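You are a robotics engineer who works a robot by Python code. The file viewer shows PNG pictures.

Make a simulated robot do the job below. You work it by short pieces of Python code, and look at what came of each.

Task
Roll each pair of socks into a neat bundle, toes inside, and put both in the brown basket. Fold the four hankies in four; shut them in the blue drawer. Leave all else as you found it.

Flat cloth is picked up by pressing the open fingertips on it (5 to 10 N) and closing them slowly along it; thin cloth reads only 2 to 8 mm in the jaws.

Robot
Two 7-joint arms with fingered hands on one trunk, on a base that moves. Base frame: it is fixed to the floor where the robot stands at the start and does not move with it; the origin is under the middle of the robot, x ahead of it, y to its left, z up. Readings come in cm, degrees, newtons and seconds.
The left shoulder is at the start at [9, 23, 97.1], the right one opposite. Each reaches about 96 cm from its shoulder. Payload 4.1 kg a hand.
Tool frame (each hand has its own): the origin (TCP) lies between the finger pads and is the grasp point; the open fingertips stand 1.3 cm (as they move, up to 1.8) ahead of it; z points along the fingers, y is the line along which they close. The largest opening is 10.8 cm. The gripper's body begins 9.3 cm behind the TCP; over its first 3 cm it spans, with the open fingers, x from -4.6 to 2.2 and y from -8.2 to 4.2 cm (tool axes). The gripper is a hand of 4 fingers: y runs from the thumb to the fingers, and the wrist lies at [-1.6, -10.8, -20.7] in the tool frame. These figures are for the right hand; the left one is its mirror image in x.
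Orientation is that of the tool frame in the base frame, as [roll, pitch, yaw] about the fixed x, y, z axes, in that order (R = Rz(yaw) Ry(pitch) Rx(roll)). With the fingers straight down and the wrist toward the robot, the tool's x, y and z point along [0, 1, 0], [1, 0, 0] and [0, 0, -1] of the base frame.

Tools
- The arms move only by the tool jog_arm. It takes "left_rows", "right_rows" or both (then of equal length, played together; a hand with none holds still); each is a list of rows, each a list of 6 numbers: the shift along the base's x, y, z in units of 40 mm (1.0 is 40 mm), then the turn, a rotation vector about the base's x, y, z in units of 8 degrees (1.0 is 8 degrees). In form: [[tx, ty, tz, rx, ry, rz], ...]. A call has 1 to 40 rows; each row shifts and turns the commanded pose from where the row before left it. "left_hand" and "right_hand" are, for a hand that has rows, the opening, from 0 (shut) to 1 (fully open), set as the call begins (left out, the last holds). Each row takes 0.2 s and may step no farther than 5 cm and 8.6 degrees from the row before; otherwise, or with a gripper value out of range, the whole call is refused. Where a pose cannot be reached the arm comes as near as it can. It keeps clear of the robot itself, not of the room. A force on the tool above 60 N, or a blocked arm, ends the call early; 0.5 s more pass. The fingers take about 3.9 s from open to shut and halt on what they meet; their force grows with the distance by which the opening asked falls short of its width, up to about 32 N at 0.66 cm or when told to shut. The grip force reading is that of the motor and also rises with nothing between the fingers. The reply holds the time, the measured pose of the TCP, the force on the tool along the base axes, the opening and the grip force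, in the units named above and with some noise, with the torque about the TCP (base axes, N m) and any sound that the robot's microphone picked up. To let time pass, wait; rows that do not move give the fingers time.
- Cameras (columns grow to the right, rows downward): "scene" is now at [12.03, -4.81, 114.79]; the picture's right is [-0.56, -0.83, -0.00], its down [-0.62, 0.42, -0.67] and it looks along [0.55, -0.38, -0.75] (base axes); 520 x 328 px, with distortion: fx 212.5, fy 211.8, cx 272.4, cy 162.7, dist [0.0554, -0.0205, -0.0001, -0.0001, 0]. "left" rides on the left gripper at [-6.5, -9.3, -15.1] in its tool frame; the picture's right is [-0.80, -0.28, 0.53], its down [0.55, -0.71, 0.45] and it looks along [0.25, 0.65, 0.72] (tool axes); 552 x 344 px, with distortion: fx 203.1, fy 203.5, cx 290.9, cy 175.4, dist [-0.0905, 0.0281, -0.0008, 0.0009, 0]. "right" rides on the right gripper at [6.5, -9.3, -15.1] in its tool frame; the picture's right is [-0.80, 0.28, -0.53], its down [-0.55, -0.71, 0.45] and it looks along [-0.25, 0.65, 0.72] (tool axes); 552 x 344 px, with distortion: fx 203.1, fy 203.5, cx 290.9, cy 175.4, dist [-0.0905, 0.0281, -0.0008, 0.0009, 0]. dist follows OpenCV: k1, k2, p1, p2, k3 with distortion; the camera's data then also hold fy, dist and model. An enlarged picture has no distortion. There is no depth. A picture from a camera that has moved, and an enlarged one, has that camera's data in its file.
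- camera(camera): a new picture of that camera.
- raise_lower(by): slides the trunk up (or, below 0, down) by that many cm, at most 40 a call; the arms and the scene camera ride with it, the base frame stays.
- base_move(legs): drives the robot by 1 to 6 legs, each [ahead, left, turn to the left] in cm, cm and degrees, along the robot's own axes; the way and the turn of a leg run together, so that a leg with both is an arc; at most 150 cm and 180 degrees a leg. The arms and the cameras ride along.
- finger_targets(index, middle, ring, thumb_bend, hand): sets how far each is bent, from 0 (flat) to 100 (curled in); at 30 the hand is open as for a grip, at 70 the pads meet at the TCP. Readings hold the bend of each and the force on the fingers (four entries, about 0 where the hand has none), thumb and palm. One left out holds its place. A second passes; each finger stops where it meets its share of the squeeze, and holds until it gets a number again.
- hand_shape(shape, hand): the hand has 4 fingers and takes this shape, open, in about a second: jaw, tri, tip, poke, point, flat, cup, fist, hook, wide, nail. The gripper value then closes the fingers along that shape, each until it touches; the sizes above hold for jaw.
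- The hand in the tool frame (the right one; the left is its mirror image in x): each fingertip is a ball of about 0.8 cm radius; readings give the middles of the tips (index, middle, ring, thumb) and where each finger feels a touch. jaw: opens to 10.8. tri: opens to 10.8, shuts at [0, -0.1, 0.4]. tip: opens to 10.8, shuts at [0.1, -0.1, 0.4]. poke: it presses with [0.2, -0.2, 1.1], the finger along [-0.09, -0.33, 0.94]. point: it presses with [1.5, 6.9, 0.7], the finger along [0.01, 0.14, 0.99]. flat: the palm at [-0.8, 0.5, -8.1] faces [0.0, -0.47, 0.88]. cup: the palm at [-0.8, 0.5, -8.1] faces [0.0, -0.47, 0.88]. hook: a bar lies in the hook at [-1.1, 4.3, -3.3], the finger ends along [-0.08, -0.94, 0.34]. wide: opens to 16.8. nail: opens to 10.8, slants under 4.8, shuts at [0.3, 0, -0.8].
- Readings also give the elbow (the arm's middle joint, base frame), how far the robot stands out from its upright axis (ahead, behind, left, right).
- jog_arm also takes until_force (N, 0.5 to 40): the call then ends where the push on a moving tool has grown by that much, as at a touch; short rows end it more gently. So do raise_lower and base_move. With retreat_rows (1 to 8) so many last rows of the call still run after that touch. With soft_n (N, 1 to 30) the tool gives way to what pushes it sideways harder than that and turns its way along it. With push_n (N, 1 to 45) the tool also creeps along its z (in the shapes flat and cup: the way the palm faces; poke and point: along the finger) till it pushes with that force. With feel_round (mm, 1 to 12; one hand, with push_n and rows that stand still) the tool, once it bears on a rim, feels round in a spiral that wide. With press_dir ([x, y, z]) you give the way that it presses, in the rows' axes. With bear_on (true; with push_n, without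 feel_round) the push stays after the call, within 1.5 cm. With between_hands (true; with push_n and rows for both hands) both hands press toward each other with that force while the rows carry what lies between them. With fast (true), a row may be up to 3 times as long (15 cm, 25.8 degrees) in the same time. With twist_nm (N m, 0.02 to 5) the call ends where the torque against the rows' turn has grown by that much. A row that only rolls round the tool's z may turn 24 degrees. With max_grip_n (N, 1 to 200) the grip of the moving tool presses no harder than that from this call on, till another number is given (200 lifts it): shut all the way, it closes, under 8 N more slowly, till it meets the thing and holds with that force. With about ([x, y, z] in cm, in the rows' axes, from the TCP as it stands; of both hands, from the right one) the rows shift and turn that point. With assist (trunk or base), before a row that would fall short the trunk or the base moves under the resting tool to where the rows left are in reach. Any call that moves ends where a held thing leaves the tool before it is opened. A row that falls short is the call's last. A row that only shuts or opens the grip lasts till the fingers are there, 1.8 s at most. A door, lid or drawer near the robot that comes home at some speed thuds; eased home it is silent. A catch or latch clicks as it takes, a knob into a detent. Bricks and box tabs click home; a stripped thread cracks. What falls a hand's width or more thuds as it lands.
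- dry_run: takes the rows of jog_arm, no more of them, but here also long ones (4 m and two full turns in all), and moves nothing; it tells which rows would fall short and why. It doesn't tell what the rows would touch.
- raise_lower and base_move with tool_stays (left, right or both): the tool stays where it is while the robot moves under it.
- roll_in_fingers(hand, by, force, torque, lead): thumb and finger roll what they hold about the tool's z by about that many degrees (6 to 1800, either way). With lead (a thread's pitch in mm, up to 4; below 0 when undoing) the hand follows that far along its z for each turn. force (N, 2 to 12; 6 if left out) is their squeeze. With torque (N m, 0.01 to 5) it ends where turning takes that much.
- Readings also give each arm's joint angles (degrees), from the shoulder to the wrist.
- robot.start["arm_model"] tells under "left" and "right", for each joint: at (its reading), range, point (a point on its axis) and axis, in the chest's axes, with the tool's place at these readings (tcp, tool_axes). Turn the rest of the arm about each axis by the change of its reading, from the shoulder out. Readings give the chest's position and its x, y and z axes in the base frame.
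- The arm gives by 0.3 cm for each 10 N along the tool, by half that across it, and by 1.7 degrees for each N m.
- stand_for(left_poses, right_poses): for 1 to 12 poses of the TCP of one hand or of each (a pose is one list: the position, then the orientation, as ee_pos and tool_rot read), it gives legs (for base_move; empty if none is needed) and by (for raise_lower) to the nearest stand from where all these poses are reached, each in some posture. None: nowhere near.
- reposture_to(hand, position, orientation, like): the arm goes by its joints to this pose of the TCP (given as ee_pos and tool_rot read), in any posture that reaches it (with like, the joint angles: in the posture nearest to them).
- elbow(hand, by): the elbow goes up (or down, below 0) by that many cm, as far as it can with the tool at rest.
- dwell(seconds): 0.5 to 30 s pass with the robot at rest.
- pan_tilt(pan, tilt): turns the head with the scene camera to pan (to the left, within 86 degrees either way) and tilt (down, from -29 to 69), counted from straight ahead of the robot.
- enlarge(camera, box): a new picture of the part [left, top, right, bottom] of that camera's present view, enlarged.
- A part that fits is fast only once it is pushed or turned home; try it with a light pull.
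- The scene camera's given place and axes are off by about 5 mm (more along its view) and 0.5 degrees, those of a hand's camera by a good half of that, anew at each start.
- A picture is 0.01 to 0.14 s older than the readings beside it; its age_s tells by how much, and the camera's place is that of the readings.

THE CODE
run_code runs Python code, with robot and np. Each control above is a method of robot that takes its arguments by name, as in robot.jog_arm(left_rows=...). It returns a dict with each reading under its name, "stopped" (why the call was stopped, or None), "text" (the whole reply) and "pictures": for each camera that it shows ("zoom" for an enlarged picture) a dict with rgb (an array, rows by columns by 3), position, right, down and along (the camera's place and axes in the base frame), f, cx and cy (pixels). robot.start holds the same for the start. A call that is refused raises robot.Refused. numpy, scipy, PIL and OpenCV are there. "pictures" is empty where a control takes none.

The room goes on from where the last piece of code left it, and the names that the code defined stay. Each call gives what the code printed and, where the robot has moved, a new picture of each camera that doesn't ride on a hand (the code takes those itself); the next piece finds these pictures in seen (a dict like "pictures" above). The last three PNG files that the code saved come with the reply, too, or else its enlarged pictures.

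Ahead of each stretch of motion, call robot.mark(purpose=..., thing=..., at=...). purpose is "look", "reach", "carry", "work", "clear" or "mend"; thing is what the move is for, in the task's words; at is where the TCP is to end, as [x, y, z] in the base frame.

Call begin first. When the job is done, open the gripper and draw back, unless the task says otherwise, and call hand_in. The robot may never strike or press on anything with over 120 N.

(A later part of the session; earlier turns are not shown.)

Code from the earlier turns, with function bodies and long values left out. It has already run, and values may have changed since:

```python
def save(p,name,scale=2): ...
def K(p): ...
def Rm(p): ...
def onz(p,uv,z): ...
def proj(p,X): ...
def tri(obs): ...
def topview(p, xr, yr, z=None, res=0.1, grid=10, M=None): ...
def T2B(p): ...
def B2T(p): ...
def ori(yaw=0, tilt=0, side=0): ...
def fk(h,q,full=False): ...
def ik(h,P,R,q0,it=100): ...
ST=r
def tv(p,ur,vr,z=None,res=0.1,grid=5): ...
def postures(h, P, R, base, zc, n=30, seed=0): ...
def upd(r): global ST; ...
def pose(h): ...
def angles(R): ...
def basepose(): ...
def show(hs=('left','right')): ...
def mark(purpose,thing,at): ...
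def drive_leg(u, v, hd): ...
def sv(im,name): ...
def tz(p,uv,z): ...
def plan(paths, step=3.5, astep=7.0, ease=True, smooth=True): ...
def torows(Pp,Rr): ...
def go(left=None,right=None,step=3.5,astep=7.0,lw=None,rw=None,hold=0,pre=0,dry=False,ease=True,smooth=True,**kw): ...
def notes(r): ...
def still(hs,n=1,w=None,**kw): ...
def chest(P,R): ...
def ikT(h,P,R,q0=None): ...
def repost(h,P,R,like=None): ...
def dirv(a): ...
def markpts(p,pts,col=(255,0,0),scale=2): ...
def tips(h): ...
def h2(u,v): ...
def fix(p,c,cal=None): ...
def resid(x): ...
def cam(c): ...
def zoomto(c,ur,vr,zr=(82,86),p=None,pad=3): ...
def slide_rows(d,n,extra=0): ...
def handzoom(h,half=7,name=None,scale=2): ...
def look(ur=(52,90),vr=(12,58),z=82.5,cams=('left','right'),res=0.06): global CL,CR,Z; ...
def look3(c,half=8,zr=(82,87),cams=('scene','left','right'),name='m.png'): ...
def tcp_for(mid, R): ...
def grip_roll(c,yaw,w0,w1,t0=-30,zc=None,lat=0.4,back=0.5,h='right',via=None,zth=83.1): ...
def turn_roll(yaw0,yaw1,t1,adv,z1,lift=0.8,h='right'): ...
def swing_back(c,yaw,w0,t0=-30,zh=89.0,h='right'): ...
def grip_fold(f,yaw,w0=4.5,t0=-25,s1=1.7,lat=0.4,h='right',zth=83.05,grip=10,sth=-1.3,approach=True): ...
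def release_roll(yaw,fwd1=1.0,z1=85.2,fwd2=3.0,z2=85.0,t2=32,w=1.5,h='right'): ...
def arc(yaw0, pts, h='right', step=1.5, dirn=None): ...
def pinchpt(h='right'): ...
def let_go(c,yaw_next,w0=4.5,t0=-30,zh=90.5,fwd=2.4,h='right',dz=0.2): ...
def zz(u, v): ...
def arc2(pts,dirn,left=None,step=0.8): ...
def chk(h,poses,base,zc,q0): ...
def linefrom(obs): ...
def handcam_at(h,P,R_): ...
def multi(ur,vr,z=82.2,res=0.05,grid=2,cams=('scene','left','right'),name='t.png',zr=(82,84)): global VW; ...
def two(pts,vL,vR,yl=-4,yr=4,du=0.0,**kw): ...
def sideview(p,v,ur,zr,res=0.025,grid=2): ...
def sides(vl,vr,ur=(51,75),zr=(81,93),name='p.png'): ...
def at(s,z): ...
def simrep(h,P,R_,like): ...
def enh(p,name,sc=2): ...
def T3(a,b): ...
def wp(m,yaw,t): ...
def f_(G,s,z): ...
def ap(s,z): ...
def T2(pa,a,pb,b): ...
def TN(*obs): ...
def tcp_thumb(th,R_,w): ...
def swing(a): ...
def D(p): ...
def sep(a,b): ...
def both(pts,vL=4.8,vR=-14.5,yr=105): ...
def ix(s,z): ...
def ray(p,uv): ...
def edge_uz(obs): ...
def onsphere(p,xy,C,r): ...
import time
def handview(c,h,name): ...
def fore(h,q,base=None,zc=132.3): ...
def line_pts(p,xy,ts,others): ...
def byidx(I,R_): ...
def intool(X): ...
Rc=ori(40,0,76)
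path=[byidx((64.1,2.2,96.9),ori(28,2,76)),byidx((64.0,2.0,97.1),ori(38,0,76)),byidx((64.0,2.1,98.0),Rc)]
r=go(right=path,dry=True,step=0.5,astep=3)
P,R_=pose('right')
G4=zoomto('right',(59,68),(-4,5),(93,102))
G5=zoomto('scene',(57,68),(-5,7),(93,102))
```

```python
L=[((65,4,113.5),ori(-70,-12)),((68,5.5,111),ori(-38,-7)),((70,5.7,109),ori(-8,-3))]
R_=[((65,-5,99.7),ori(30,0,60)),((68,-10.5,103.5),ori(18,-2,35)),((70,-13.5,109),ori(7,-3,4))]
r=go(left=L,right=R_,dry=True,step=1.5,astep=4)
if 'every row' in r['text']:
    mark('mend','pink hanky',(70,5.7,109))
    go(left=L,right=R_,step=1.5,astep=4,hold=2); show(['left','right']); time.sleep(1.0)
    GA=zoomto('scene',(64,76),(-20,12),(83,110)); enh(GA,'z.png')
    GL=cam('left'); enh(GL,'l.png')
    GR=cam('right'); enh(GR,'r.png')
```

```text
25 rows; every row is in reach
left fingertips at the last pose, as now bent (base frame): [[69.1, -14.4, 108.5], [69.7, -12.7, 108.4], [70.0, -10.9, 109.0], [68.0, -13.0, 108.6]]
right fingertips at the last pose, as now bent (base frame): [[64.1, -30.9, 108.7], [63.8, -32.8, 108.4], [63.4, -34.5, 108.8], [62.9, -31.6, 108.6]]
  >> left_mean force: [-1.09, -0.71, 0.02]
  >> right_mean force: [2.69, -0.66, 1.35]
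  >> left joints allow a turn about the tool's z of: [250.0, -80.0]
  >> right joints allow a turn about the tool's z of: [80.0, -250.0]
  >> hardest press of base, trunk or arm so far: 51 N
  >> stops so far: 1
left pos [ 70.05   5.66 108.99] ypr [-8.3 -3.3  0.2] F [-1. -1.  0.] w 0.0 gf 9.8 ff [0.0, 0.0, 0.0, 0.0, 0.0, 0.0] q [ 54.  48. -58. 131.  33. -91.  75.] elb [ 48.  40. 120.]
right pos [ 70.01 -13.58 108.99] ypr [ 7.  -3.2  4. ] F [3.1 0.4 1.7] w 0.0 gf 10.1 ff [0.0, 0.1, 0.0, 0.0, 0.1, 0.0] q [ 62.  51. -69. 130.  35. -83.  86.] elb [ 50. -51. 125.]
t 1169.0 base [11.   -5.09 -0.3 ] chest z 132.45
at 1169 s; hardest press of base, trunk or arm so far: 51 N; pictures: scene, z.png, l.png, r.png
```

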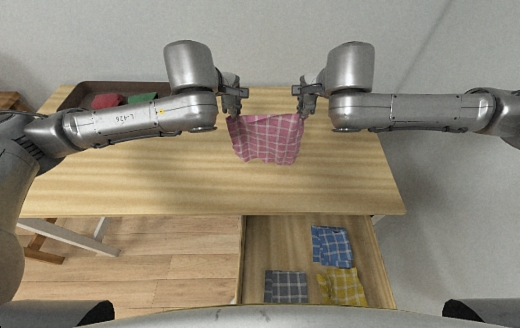

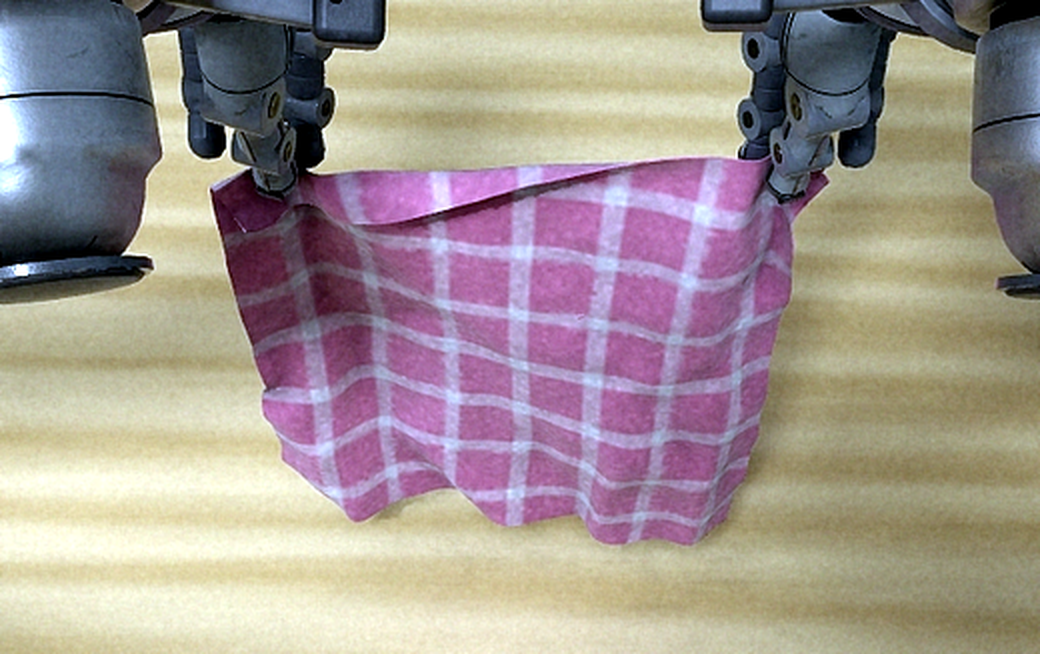

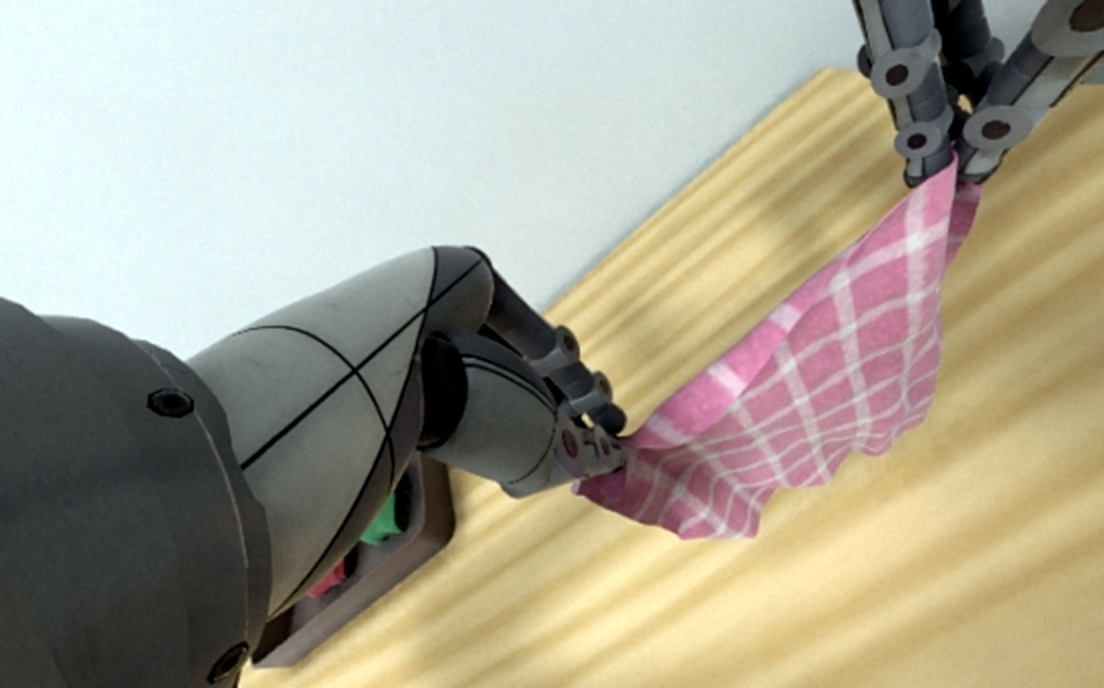

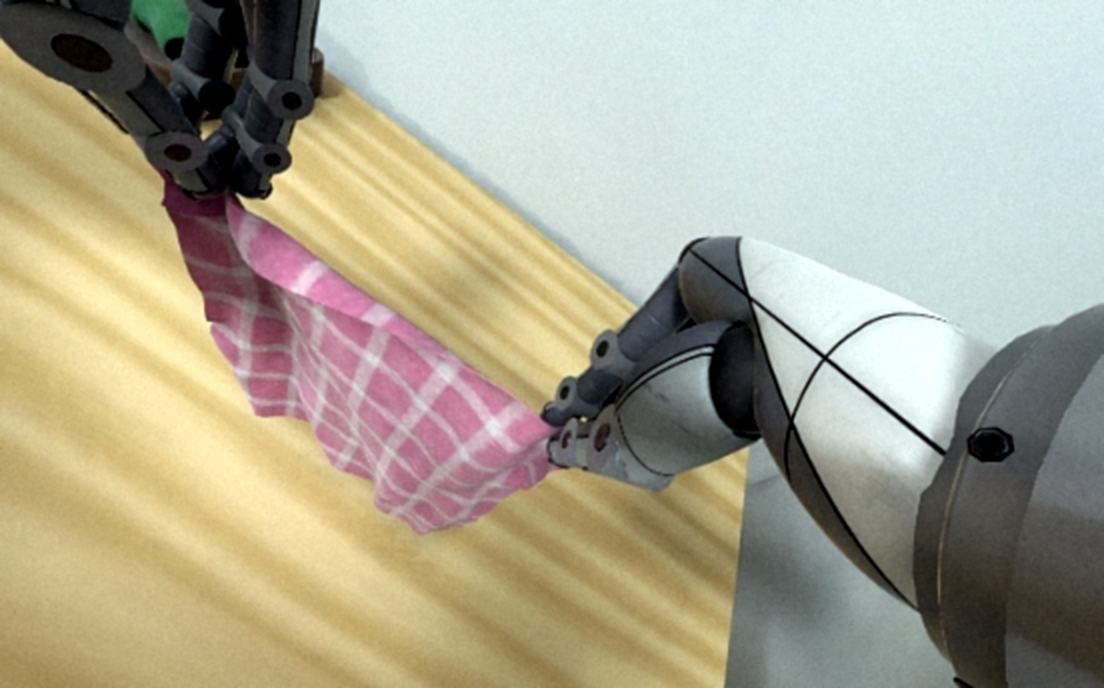

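```python
GA=zoomto('scene',(64,76),(-18,10),(83,100)); enh(GA,'z.png')
GL=zoomto('left',(66,74),(-17,9),(84,104)); enh(GL,'l.png')
GR=zoomto('right',(66,74),(-17,9),(84,104)); enh(GR,'r.png')
```

```text
at 1169 s; hardest press of base, trunk or arm so far: 51 N; pictures: z.png, l.png, r.png
```

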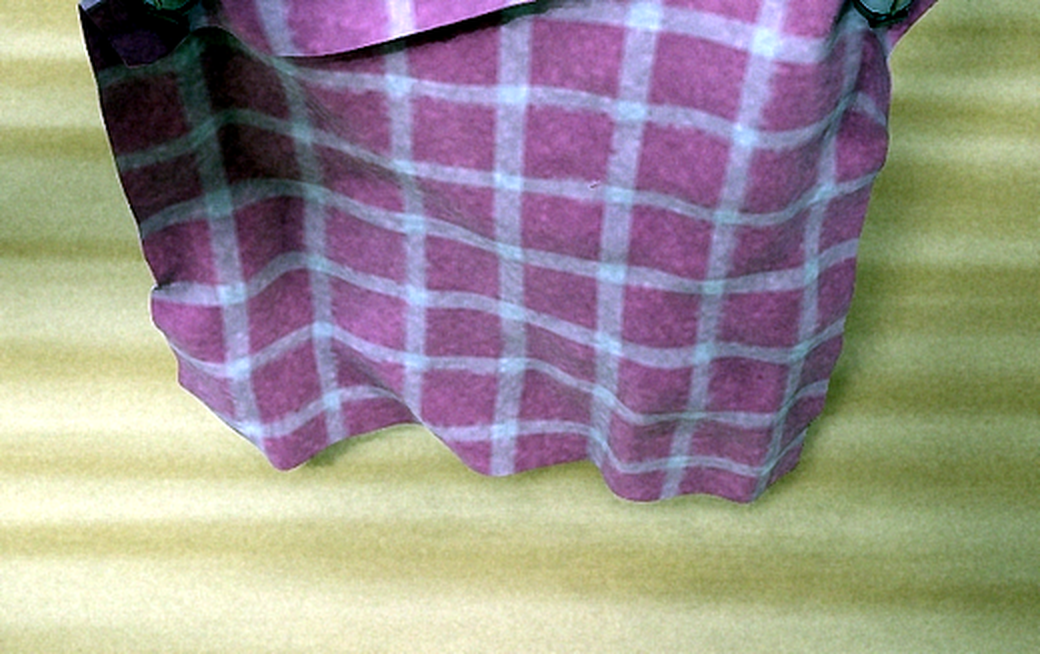

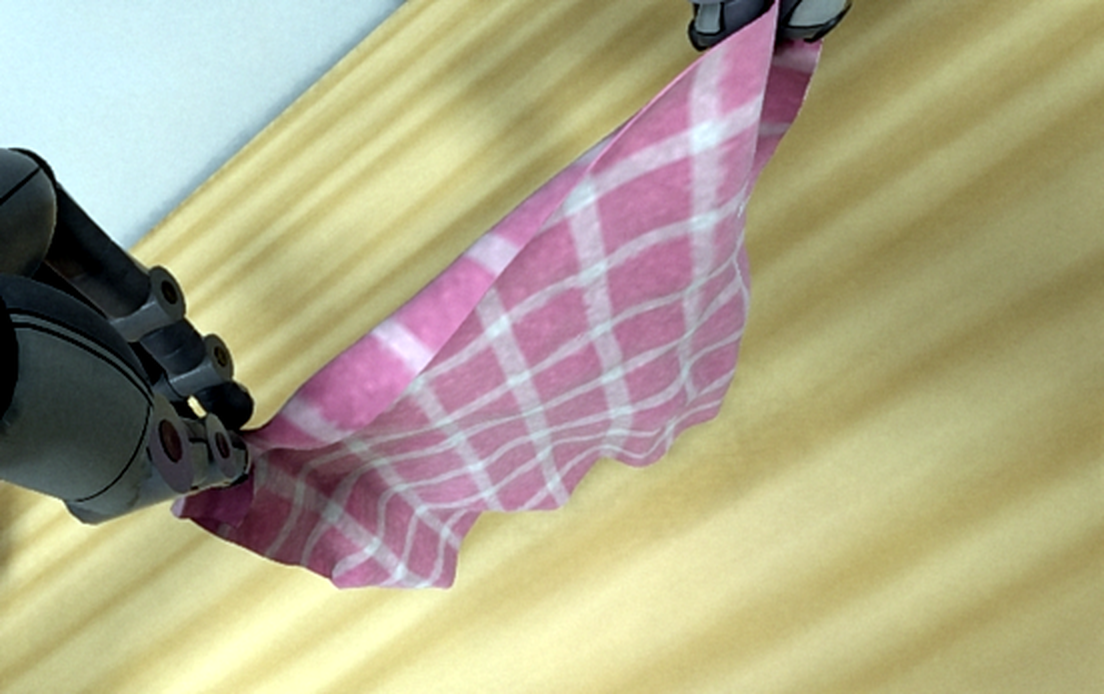

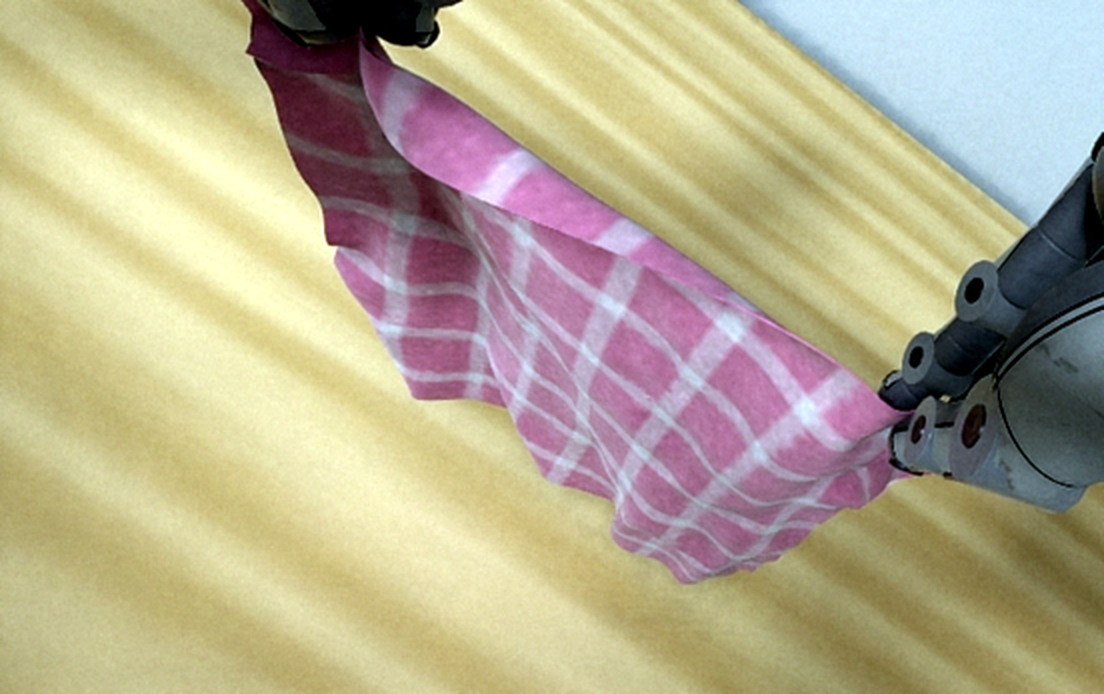

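```python
print('s4 bottom',TN((GA,(500,475)),(GL,(560,506)),(GR,(553,482))))
print('left flute',TN((GA,(285,470)),(GL,(450,588)),(GR,(415,399))))
print('s3 bottom',TN((GA,(415,423)),(GL,(490,510))))
print('s6 bottom',TN((GA,(668,498)),(GR,(645,555))))
print('s7 bottom',TN((GA,(752,502)),(GR,(688,583))))
print('top x6',TN((GA,(763,42)),(GL,(706,133)),(GR,(808,412))))
print('x6,2',TN((GA,(743,135)),(GL,(703,222)),(GR,(758,455))))
print('x5,1',TN((GA,(645,12)),(GL,(580,195)),(GR,(733,325))))
print('x4,2',TN((GA,(512,92)),(GL,(498,325)),(GR,(610,303))))
print('x1,5',TN((GA,(231,295)),(GL,(372,548)),(GR,(395,288))))
def both(pts,vL=5.7,vR=-13.8):
    return dict(left=[((u,vL,z),ori(-8,t)) for u,z,t in pts],right=[((u,vR,z+dz),ori(7,t,2)) for u,z,t in pts])
dz=0
pts=[(65,108.8,-2),(61,108,0),(62,106.5,2),(66,104.8,3),(71,102,4),(76,98,4),(80,93.5,3)]
b=both(pts); chk('left',b['left'],basepose(),132.3,ST['left_joint angles']); chk('right',b['right'],basepose(),132.3,ST['right_joint angles'])
r=go(**b,dry=True,step=1.5,astep=4)
```

```text
s4 bottom (array([68.7, -2.9, 85.4]), [0.08, 0.11, 0.12])
left flute (array([68.1,  4.6, 86.6]), [0.09, 0.05, 0.08])
s3 bottom (array([70.1,  0.2, 86.7]), [0.04, 0.04])
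s6 bottom (array([68.3, -9. , 84.6]), [0.1, 0.1])
s7 bottom (array([ 68.3, -12. ,  84.3]), [0.01, 0.01])
top x6 (array([ 68.3, -10.7, 107.2]), [0.04, 0.08, 0.11])
x6,2 (array([ 68. , -10.3, 103.8]), [0.07, 0.09, 0.15])
x5,1 (array([ 69.1,  -7.4, 107.6]), [0.07, 0.05, 0.11])
x4,2 (array([ 68.9,  -3.7, 104.7]), [0.04, 0.1, 0.09])
x1,5 (array([69.1,  5.5, 95.2]), [0.15, 0.09, 0.15])
l [ 65.    5.7 108.8] [-8. -2.  0.] q [ 52.  48. -59. 138.  33. -96.  79.] e 0.0 elb [ 48.  41. 119.] wr [ 54.   9. 129.]
l [ 61.    5.7 108. ] [-8.  0.  0.] q [  50.   47.  -60.  143.   33. -101.   82.] e 0.2 elb [ 47.  41. 118.] wr [ 51.   9. 129.]
l [ 62.    5.7 106.5] [-8.  2.  0.] q [ 49.  47. -60. 140.  34. -99.  80.] e 0.0 elb [ 47.  41. 118.] wr [ 52.   9. 128.]
l [ 66.    5.7 104.8] [-8.  3. -0.] q [ 50.  46. -60. 132.  35. -93.  76.] e 0.0 elb [ 47.  40. 118.] wr [ 57.   9. 126.]
l [ 71.    5.7 102. ] [-8.  4. -0.] q [ 51.  44. -60. 121.  35. -86.  71.] e 0.0 elb [ 48.  39. 117.] wr [ 62.   9. 123.]
l [76.   5.7 98. ] [-8.  4. -0.] q [ 51.  41. -62. 109.  34. -78.  66.] e 0.0 elb [ 49.  37. 116.] wr [ 67.   9. 119.]
l [80.   5.7 93.5] [-8.  3. -0.] q [ 50.  37. -64.  97.  31. -70.  63.] e 0.0 elb [ 49.  35. 115.] wr [ 71.   9. 115.]
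r [ 65.  -13.8 108.8] [ 7. -2.  2.] q [ 61.  51. -70. 137.  35. -89.  89.] e 0.0 elb [ 49. -51. 125.] wr [ 54. -18. 129.]
r [ 61.  -13.8 108. ] [7. 0. 2.] q [ 60.  51. -71. 143.  35. -93.  93.] e 0.0 elb [ 49. -51. 124.] wr [ 51. -17. 129.]
r [ 62.  -13.8 106.5] [7. 2. 2.] q [ 60.  50. -72. 140.  36. -91.  91.] e 0.0 elb [ 49. -51. 124.] wr [ 52. -17. 127.]
r [ 66.  -13.8 104.8] [7. 3. 2.] q [ 60.  49. -71. 131.  37. -86.  87.] e 0.0 elb [ 49. -51. 123.] wr [ 57. -17. 126.]
r [ 71.  -13.8 102. ] [7. 4. 2.] q [ 60.  47. -72. 120.  38. -79.  82.] e 0.0 elb [ 50. -49. 123.] wr [ 62. -17. 123.]
r [ 76.  -13.8  98. ] [7. 4. 2.] q [ 59.  43. -73. 108.  37. -71.  77.] e 0.0 elb [ 51. -47. 121.] wr [ 67. -17. 119.]
r [ 80.  -13.8  93.5] [7. 3. 2.] q [ 58.  39. -75.  96.  35. -64.  73.] e 0.0 elb [ 51. -45. 119.] wr [ 71. -17. 115.]
24 rows; every row is in reach
left fingertips at the last pose, as now bent (base frame): [[78.6, -17.0, 93.1], [79.2, -15.3, 92.9], [79.6, -13.5, 93.5], [77.7, -15.7, 93.2]]
right fingertips at the last pose, as now bent (base frame): [[73.6, -33.7, 93.1], [73.3, -35.7, 93.0], [72.9, -37.4, 93.4], [72.5, -34.5, 93.2]]
at 1169 s; hardest press of base, trunk or arm so far: 51 N; pictures: scene
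```

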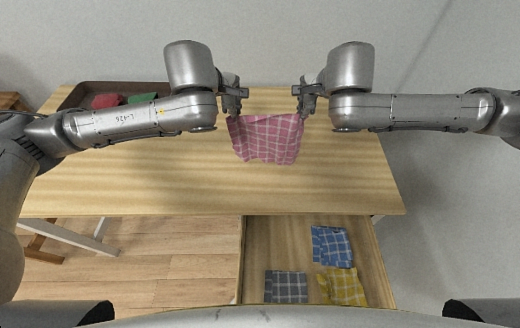

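```python
pts=[(66,108.8,-2,1.0),(62.3,107.7,-1,2.1),(63.2,106.5,1,2.2),(66.5,105,3,2.2),(71.5,102,4,2.2),(76.5,98,4,2.1),(80.5,93.8,3,2.0)]
L=[((u,5.6,z-d),ori(-8,t)) for u,z,t,d in pts]
R_=[((u,-13.7,z),ori(7,t,2)) for u,z,t,d in pts]
r=go(left=L,right=R_,dry=True,step=1.5,astep=4)
if 'every row' in r['text']:
    mark('work','pink hanky',(80.5,5.6,91.8))
    go(left=L,right=R_,step=1.5,astep=4); show(['left','right'])
    GL=cam('left'); enh(GL,'l.png')
    GR=cam('right'); enh(GR,'r.png')
    multi((60,84),(-20,12),z=82.3,res=0.055)
```

```text
23 rows; every row is in reach
left fingertips at the last pose, as now bent (base frame): [[79.1, -17.2, 91.4], [79.7, -15.6, 91.2], [80.1, -13.8, 91.8], [78.1, -16.0, 91.5]]
right fingertips at the last pose, as now bent (base frame): [[74.1, -33.8, 93.5], [73.8, -35.8, 93.3], [73.5, -37.5, 93.7], [73.0, -34.6, 93.5]]
  >> left joints allow a turn about the tool's z of: [110.0, -50.0]
  >> right joints allow a turn about the tool's z of: [60.0, -120.0]
  >> hardest press of base, trunk or arm so far: 51 N
  >> stops so far: 1
left pos [80.43  5.59 91.78] ypr [-8.   3.4  0. ] F [-2.  -2.2 -0.7] w 0.0 gf 10.3 ff [0.0, 0.0, 0.0, 0.0, 0.0, 0.0] q [ 50.  36. -65.  96.  30. -68.  64.] elb [ 49.  35. 114.]
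right pos [ 80.49 -13.75  93.79] ypr [7.  3.2 1.9] F [ 2.2 -1.1  2.2] w 0.0 gf 9.6 ff [0.1, 0.0, 0.1, 0.0, 0.0, 0.0] q [ 59.  39. -75.  97.  35. -65.  74.] elb [ 51. -45. 119.]
t 1174.3 base [11.   -5.09 -0.3 ] chest z 132.34
at 1174 s; hardest press of base, trunk or arm so far: 51 N; pictures: scene, l.png, r.png, t.png
```

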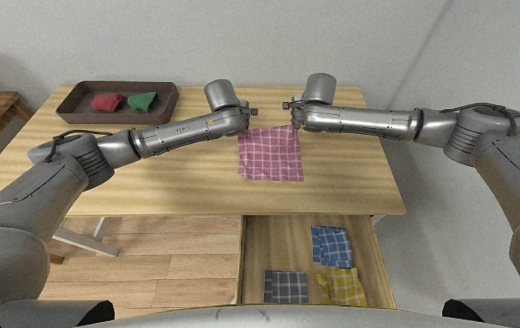

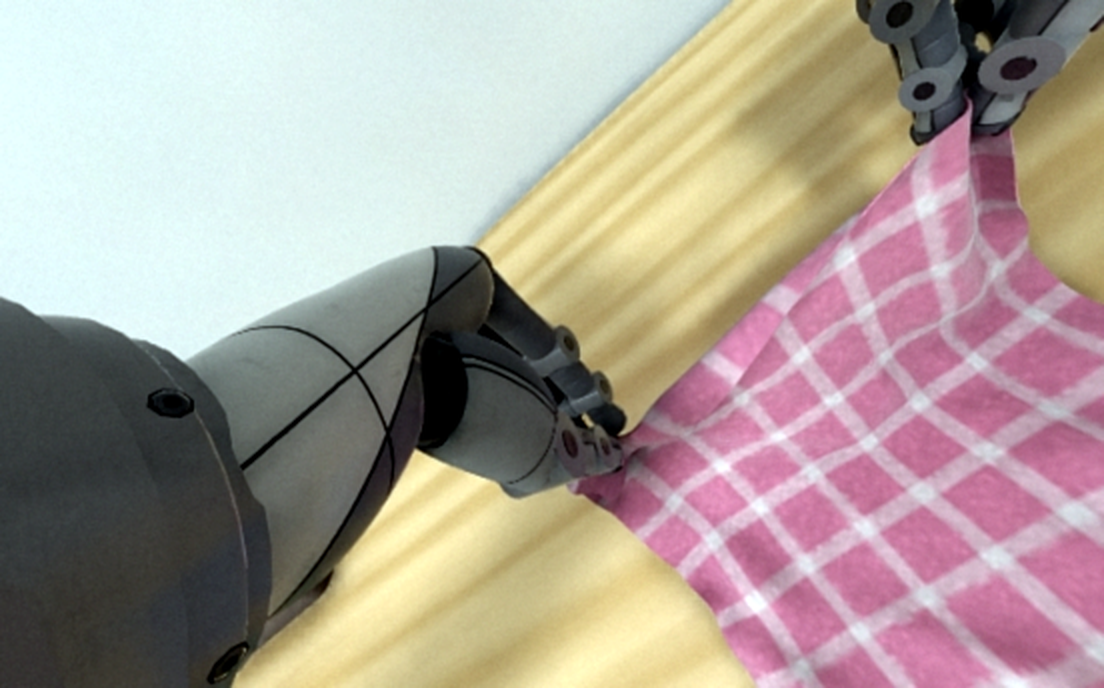

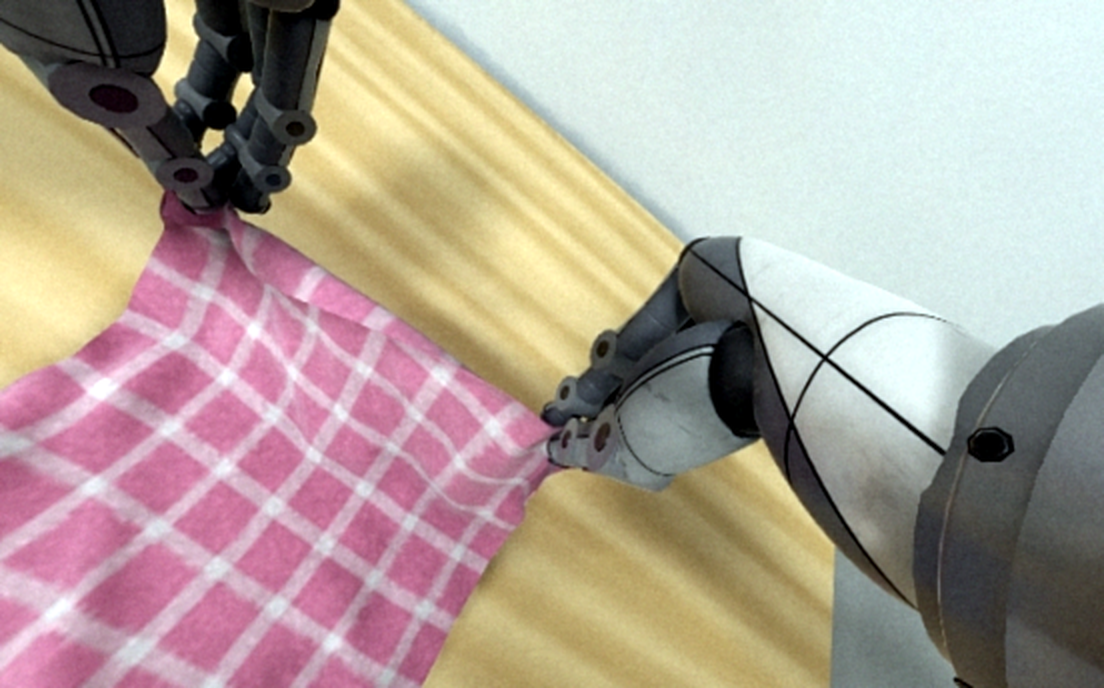

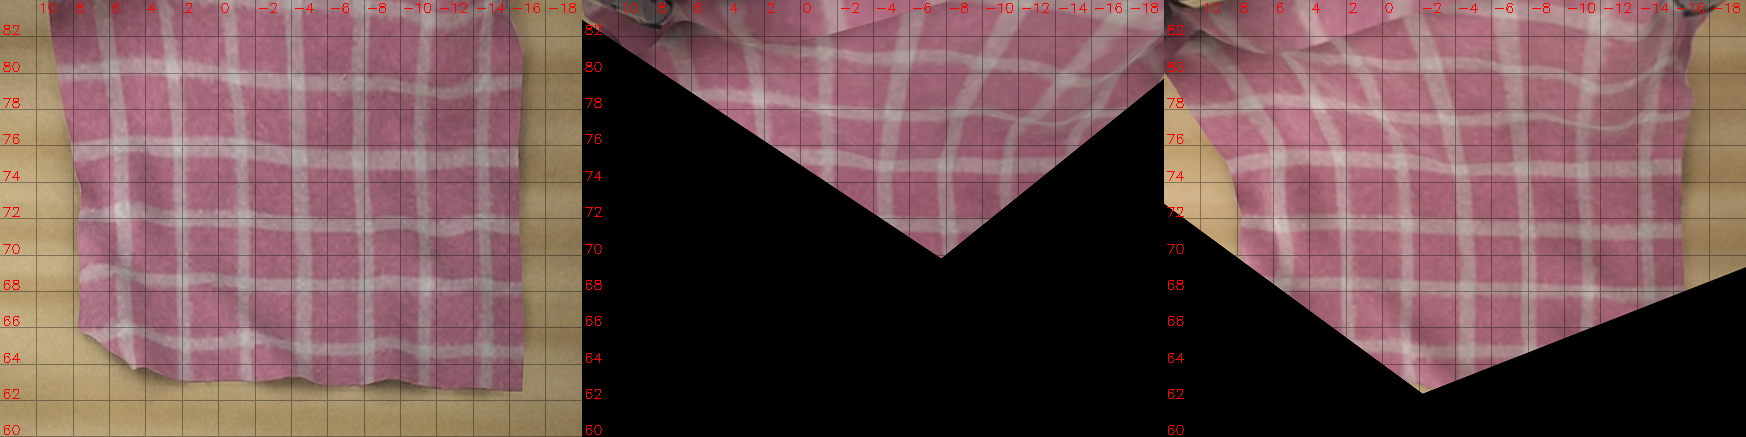

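```python
GA=zoomto('scene',(61,70),(1,10),(82,84)); enh(GA,'z.png')
```

```text
at 1174 s; hardest press of base, trunk or arm so far: 51 N; pictures: z.png
```

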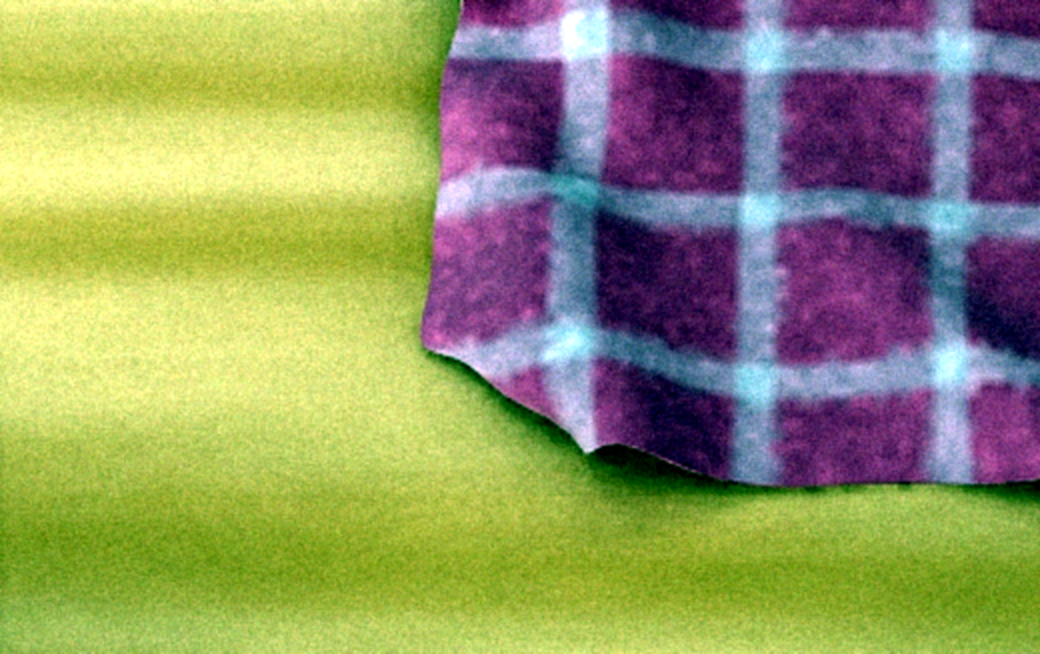

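```python
L=[((77.5,5.5,91.6),ori(-8,-7)),((73.7,5.4,90.2),ori(-9,-17)),((70.3,5.3,88.2),ori(-10,-27)),((67.8,5.2,86.6),ori(-10,-33))]
R_=[((77,-13.8,93.4),ori(7,-7,2)),((72.5,-14,91.5),ori(8,-17,2)),((68.5,-14.1,88.6),ori(9,-27,1)),((65.9,-14.2,86.3),ori(9,-33,0))]
chk('left',L,basepose(),132.3,ST['left_joint angles']); chk('right',R_,basepose(),132.3,ST['right_joint angles'])
r=go(left=L,right=R_,dry=True,step=1.3,astep=4)
if 'every row' in r['text']:
    mark('work','pink hanky',(67.8,5.2,86.6))
    go(left=L,right=R_,step=1.3,astep=4); show(['left','right'])
    GL=cam('left'); enh(GL,'l.png')
    GR=cam('right'); enh(GR,'r.png')
    GA=zoomto('scene',(60,78),(-19,10),(82,87)); enh(GA,'z.png')
```

```text
l [77.5  5.5 91.6] [-8. -7.  0.] q [ 43.  38. -66. 103.  13. -66.  71.] e 0.0 elb [ 45.  37. 111.] wr [ 65.   9. 111.]
l [73.7  5.4 90.2] [ -9. -17.   0.] q [ 34.  39. -67. 107.  -7. -63.  78.] e 0.0 elb [ 41.  39. 108.] wr [ 58.  10. 107.]
l [70.3  5.3 88.2] [-10. -27.  -0.] q [ 25.  39. -67. 106. -28. -57.  86.] e 0.0 elb [ 35.  39. 104.] wr [ 52.  10. 102.]
l [67.8  5.2 86.6] [-10. -33.   0.] q [ 19.  37. -67. 103. -43. -54.  93.] e 0.0 elb [ 32.  39. 102.] wr [48. 10. 98.]
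r [ 77.  -13.8  93.4] [ 7. -7.  2.] q [ 52.  41. -76. 105.  16. -65.  83.] e 0.0 elb [ 48. -47. 116.] wr [ 64. -18. 113.]
r [ 72.5 -14.   91.5] [  8. -17.   2.] q [ 42.  42. -78. 110.  -6. -65.  90.] e 0.0 elb [ 44. -50. 112.] wr [ 57. -19. 108.]
r [ 68.5 -14.1  88.6] [  9. -27.   1.] q [ 33.  41. -80. 108. -28. -64.  97.] e 0.0 elb [ 39. -50. 108.] wr [ 50. -19. 102.]
r [ 65.9 -14.2  86.3] [  9. -33.   0.] q [ 27.  40. -81. 104. -42. -64. 103.] e 0.0 elb [ 36. -50. 105.] wr [ 46. -19.  98.]
14 rows; every row is in reach
left fingertips at the last pose, as now bent (base frame): [[66.9, -14.3, 86.6], [67.7, -12.7, 86.3], [67.9, -10.8, 86.6], [66.2, -13.1, 85.8]]
right fingertips at the last pose, as now bent (base frame): [[60.1, -30.4, 86.1], [59.9, -32.4, 86.0], [59.4, -34.0, 86.3], [59.2, -31.2, 85.5]]
  >> left joints allow a turn about the tool's z of: [340.0, -100.0]
  >> right joints allow a turn about the tool's z of: [120.0, -260.0]
  >> hardest press of base, trunk or arm so far: 51 N
  >> stops so far: 1
left pos [67.82  5.23 86.56] ypr [ -9.6 -32.9  -0.1] F [-0.7 -1.3  0.4] w 0.0 gf 10.4 ff [0.0, 0.0, 0.0, 0.1, 0.1, 0.1] q [ 19.  38. -67. 104. -43. -54.  93.] elb [ 32.  39. 103.]
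right pos [ 65.91 -14.15  86.32] ypr [  9.1 -33.    0.1] F [2.1 1.5 0.9] w 0.0 gf 9.8 ff [0.0, 0.0, 0.0, 0.0, 0.1, 0.1] q [ 27.  40. -81. 105. -43. -65. 103.] elb [ 36. -50. 105.]
t 1177.7 base [11.   -5.09 -0.3 ] chest z 132.36
at 1178 s; hardest press of base, trunk or arm so far: 51 N; pictures: scene, l.png, r.png, z.png
```

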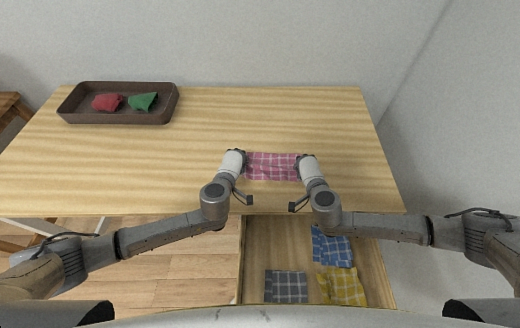

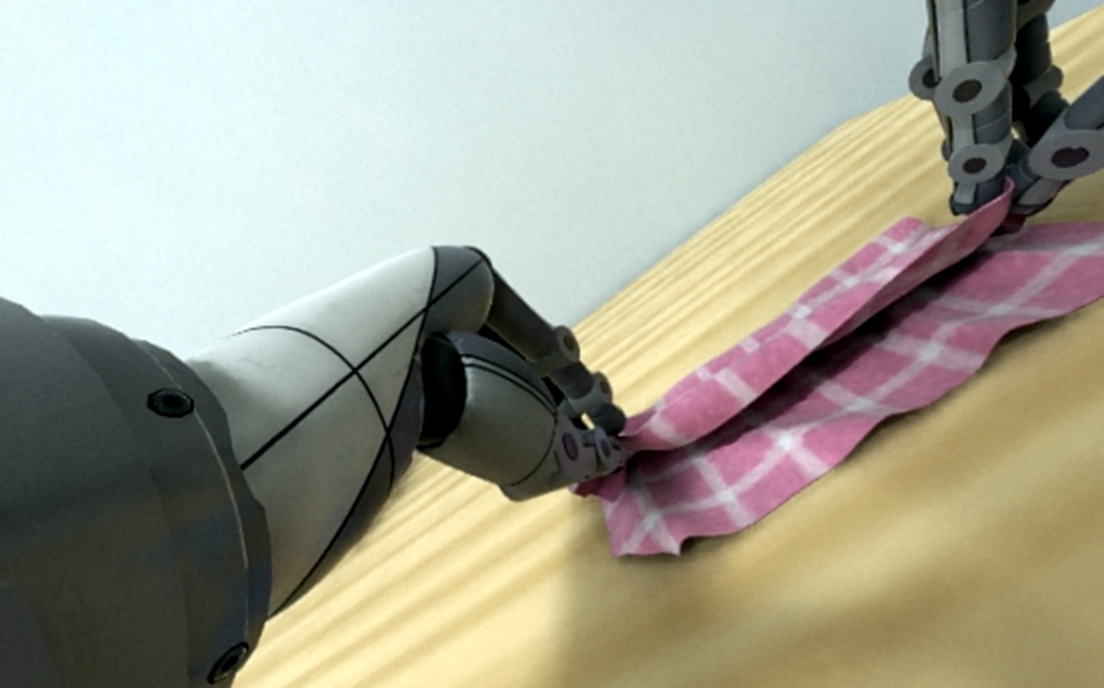

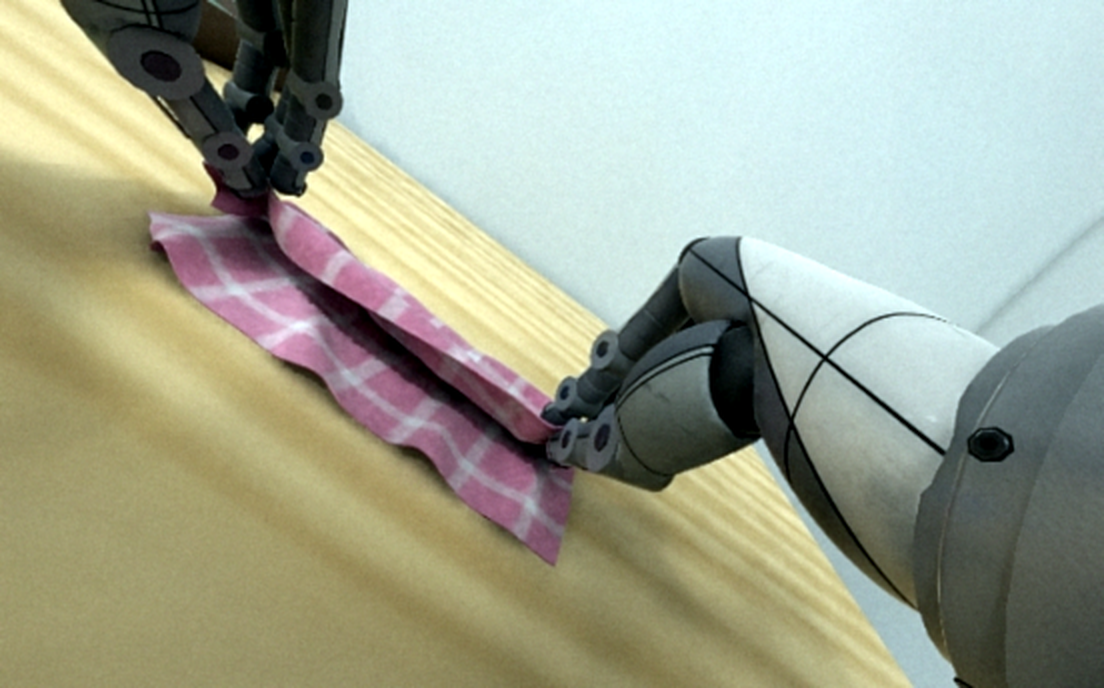

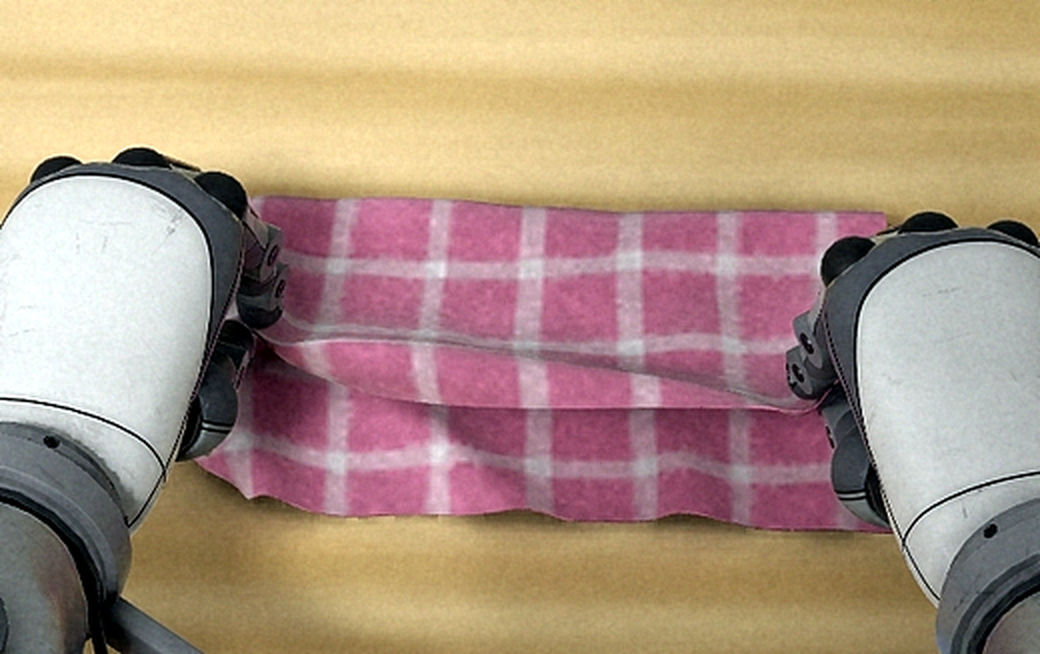

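```python
print('top edge s4',TN((GA,(537,408)),(GL,(810,353)),(GR,(410,337))))
print('top edge s3',TN((GA,(430,403)),(GL,(750,400))))
print('top edge s2',TN((GA,(322,377)),(GL,(668,448))))
print('bot edge s4',TN((GA,(540,517)),(GL,(880,417))),'BR',TN((GA,(890,532)),(GR,(556,565))))
print('fold right',TN((GA,(886,213)),(GL,(912,218))))
sv(np.hstack([tv(GA,(60,80),(-19,10),z=83.2,res=0.04,grid=2)]),'t.png')
GLz=zoomto('left',(62,76),(-3,9),(82,87)); enh(GLz,'l.png')
GRz=zoomto('right',(62,76),(0,9),(82,87)); enh(GRz,'r.png')
```

```text
top edge s4 (array([66.3, -5. , 84.2]), [0.44, 0.18, 0.54])
top edge s3 (array([65.9, -1.4, 84.5]), [0.13, 0.13])
top edge s2 (array([67.3,  2.4, 84. ]), [0.1, 0.1])
bot edge s4 (array([63.1, -4.7, 82.3]), [0.12, 0.12]) BR (array([ 62.4, -16.3,  82.1]), [0.3, 0.3])
fold right (array([ 74.3, -17.1,  82.8]), [0.51, 0.51])
at 1178 s; hardest press of base, trunk or arm so far: 51 N; pictures: t.png, l.png, r.png
```

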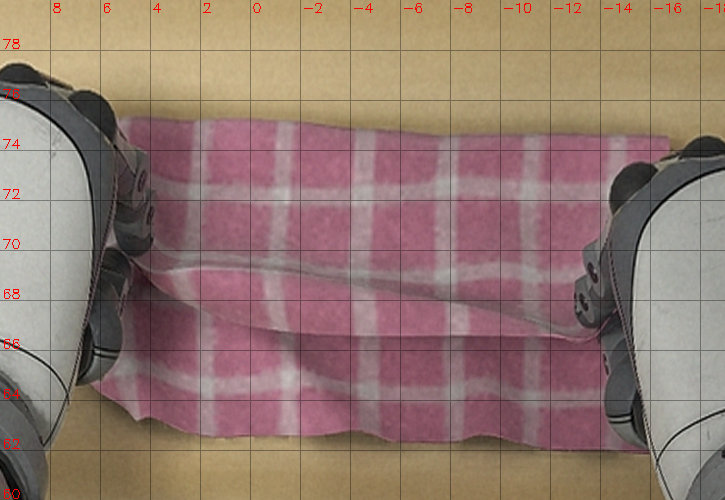

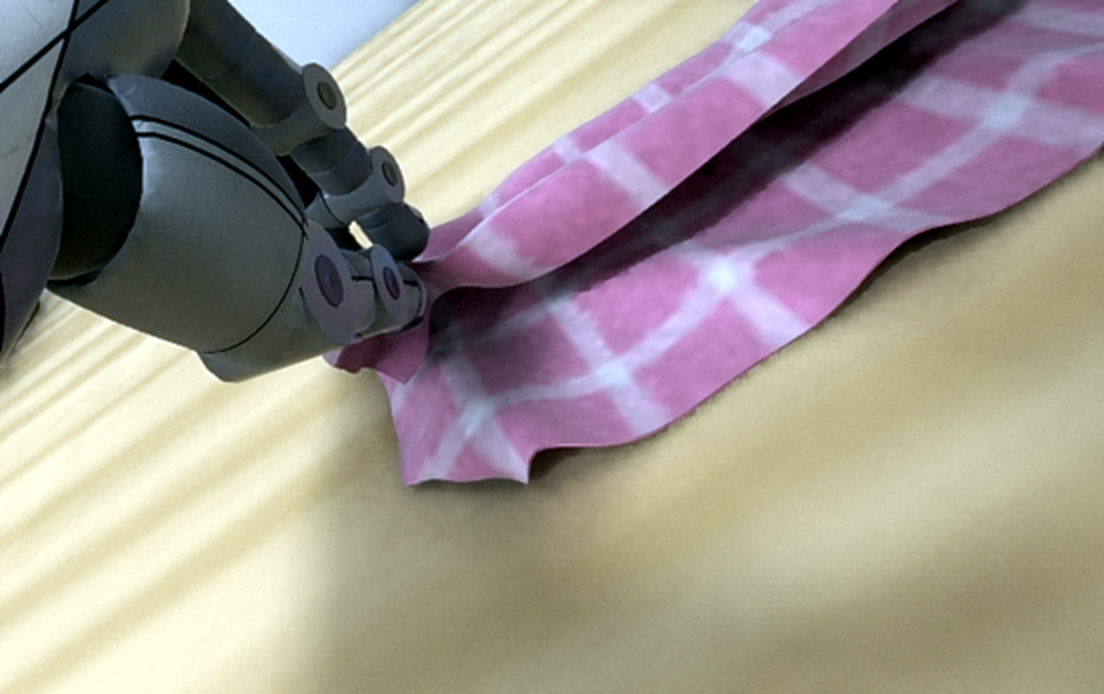

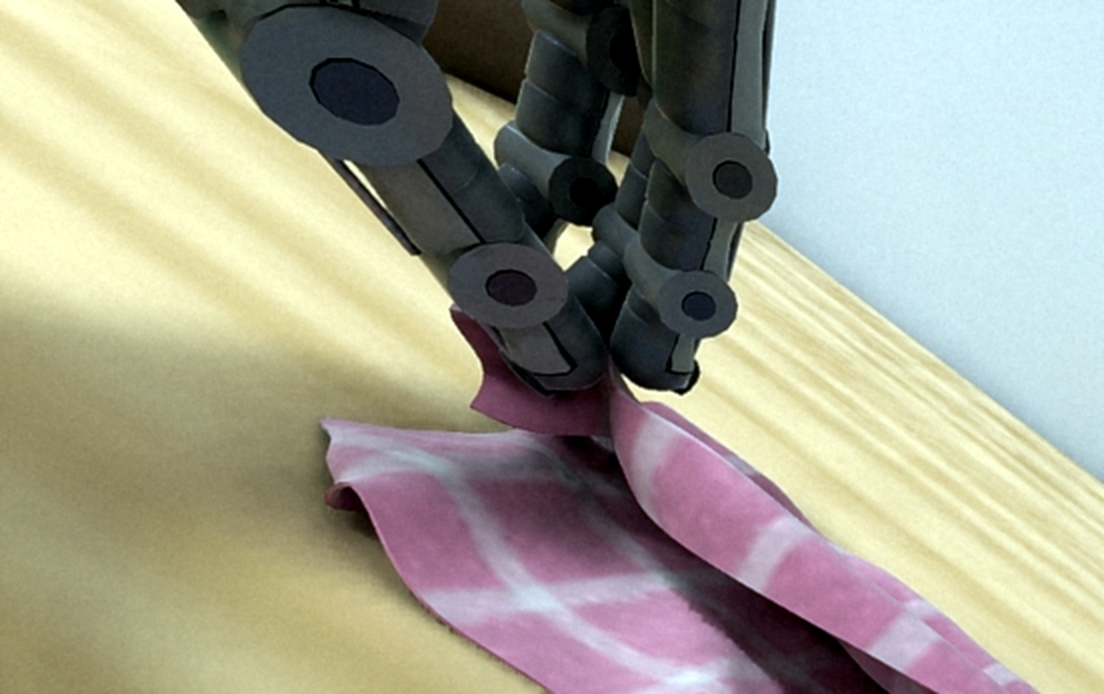

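```python
go(left=[((66.2,5.15,85.9),ori(-10,-33))],right=[((64.3,-14.05,85.5),ori(9,-33))],step=0.6)
mark('clear','pink hanky',(65.4,5.2,86))
go(left=[((65.6,5.2,86.0),ori(-10,-30))],right=[((63.7,-14.1,85.6),ori(9,-30))],step=0.15,lw=2.6,rw=2.6,hold=2,ease=False); show(['left','right'])
GL=cam('left'); enh(GL,'l.png')
GR=cam('right'); enh(GR,'r.png')
GA=zoomto('scene',(60,78),(-19,10),(82,87)); enh(GA,'z.png')
```

```text
>> left joints allow a turn about the tool's z of: [340.0, -100.0]
  >> right joints allow a turn about the tool's z of: [120.0, -250.0]
  >> hardest press of base, trunk or arm so far: 51 N
  >> stops so far: 1
  >> left_mean force: [-0.17, -1.89, -0.14]
  >> right_mean force: [2.29, -0.95, 0.52]
  >> left joints allow a turn about the tool's z of: [340.0, -100.0]
  >> right joints allow a turn about the tool's z of: [80.0, -250.0]
  >> hardest press of base, trunk or arm so far: 51 N
  >> stops so far: 1
left pos [65.67  5.14 85.95] ypr [-10.2 -30.   -0.1] F [ 0.3 -1.9 -0.1] w 2.51 gf 0.1 ff [0.0, 0.0, 0.0, 0.0, 0.0, 0.0] q [ 17.  38. -68. 107. -41. -56.  90.] elb [ 31.  40. 102.]
right pos [ 63.74 -14.07  85.63] ypr [  8.7 -30.    0.1] F [ 2.5 -0.2  0.6] w 2.73 gf 0.0 ff [0.0, 0.1, 0.0, 0.0, 0.0, 0.1] q [ 26.  40. -82. 108. -40. -67. 101.] elb [ 35. -50. 105.]
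t 1180.5 base [11.   -5.09 -0.3 ] chest z 132.3
at 1181 s; hardest press of base, trunk or arm so far: 51 N; pictures: scene, l.png, r.png, z.png
```

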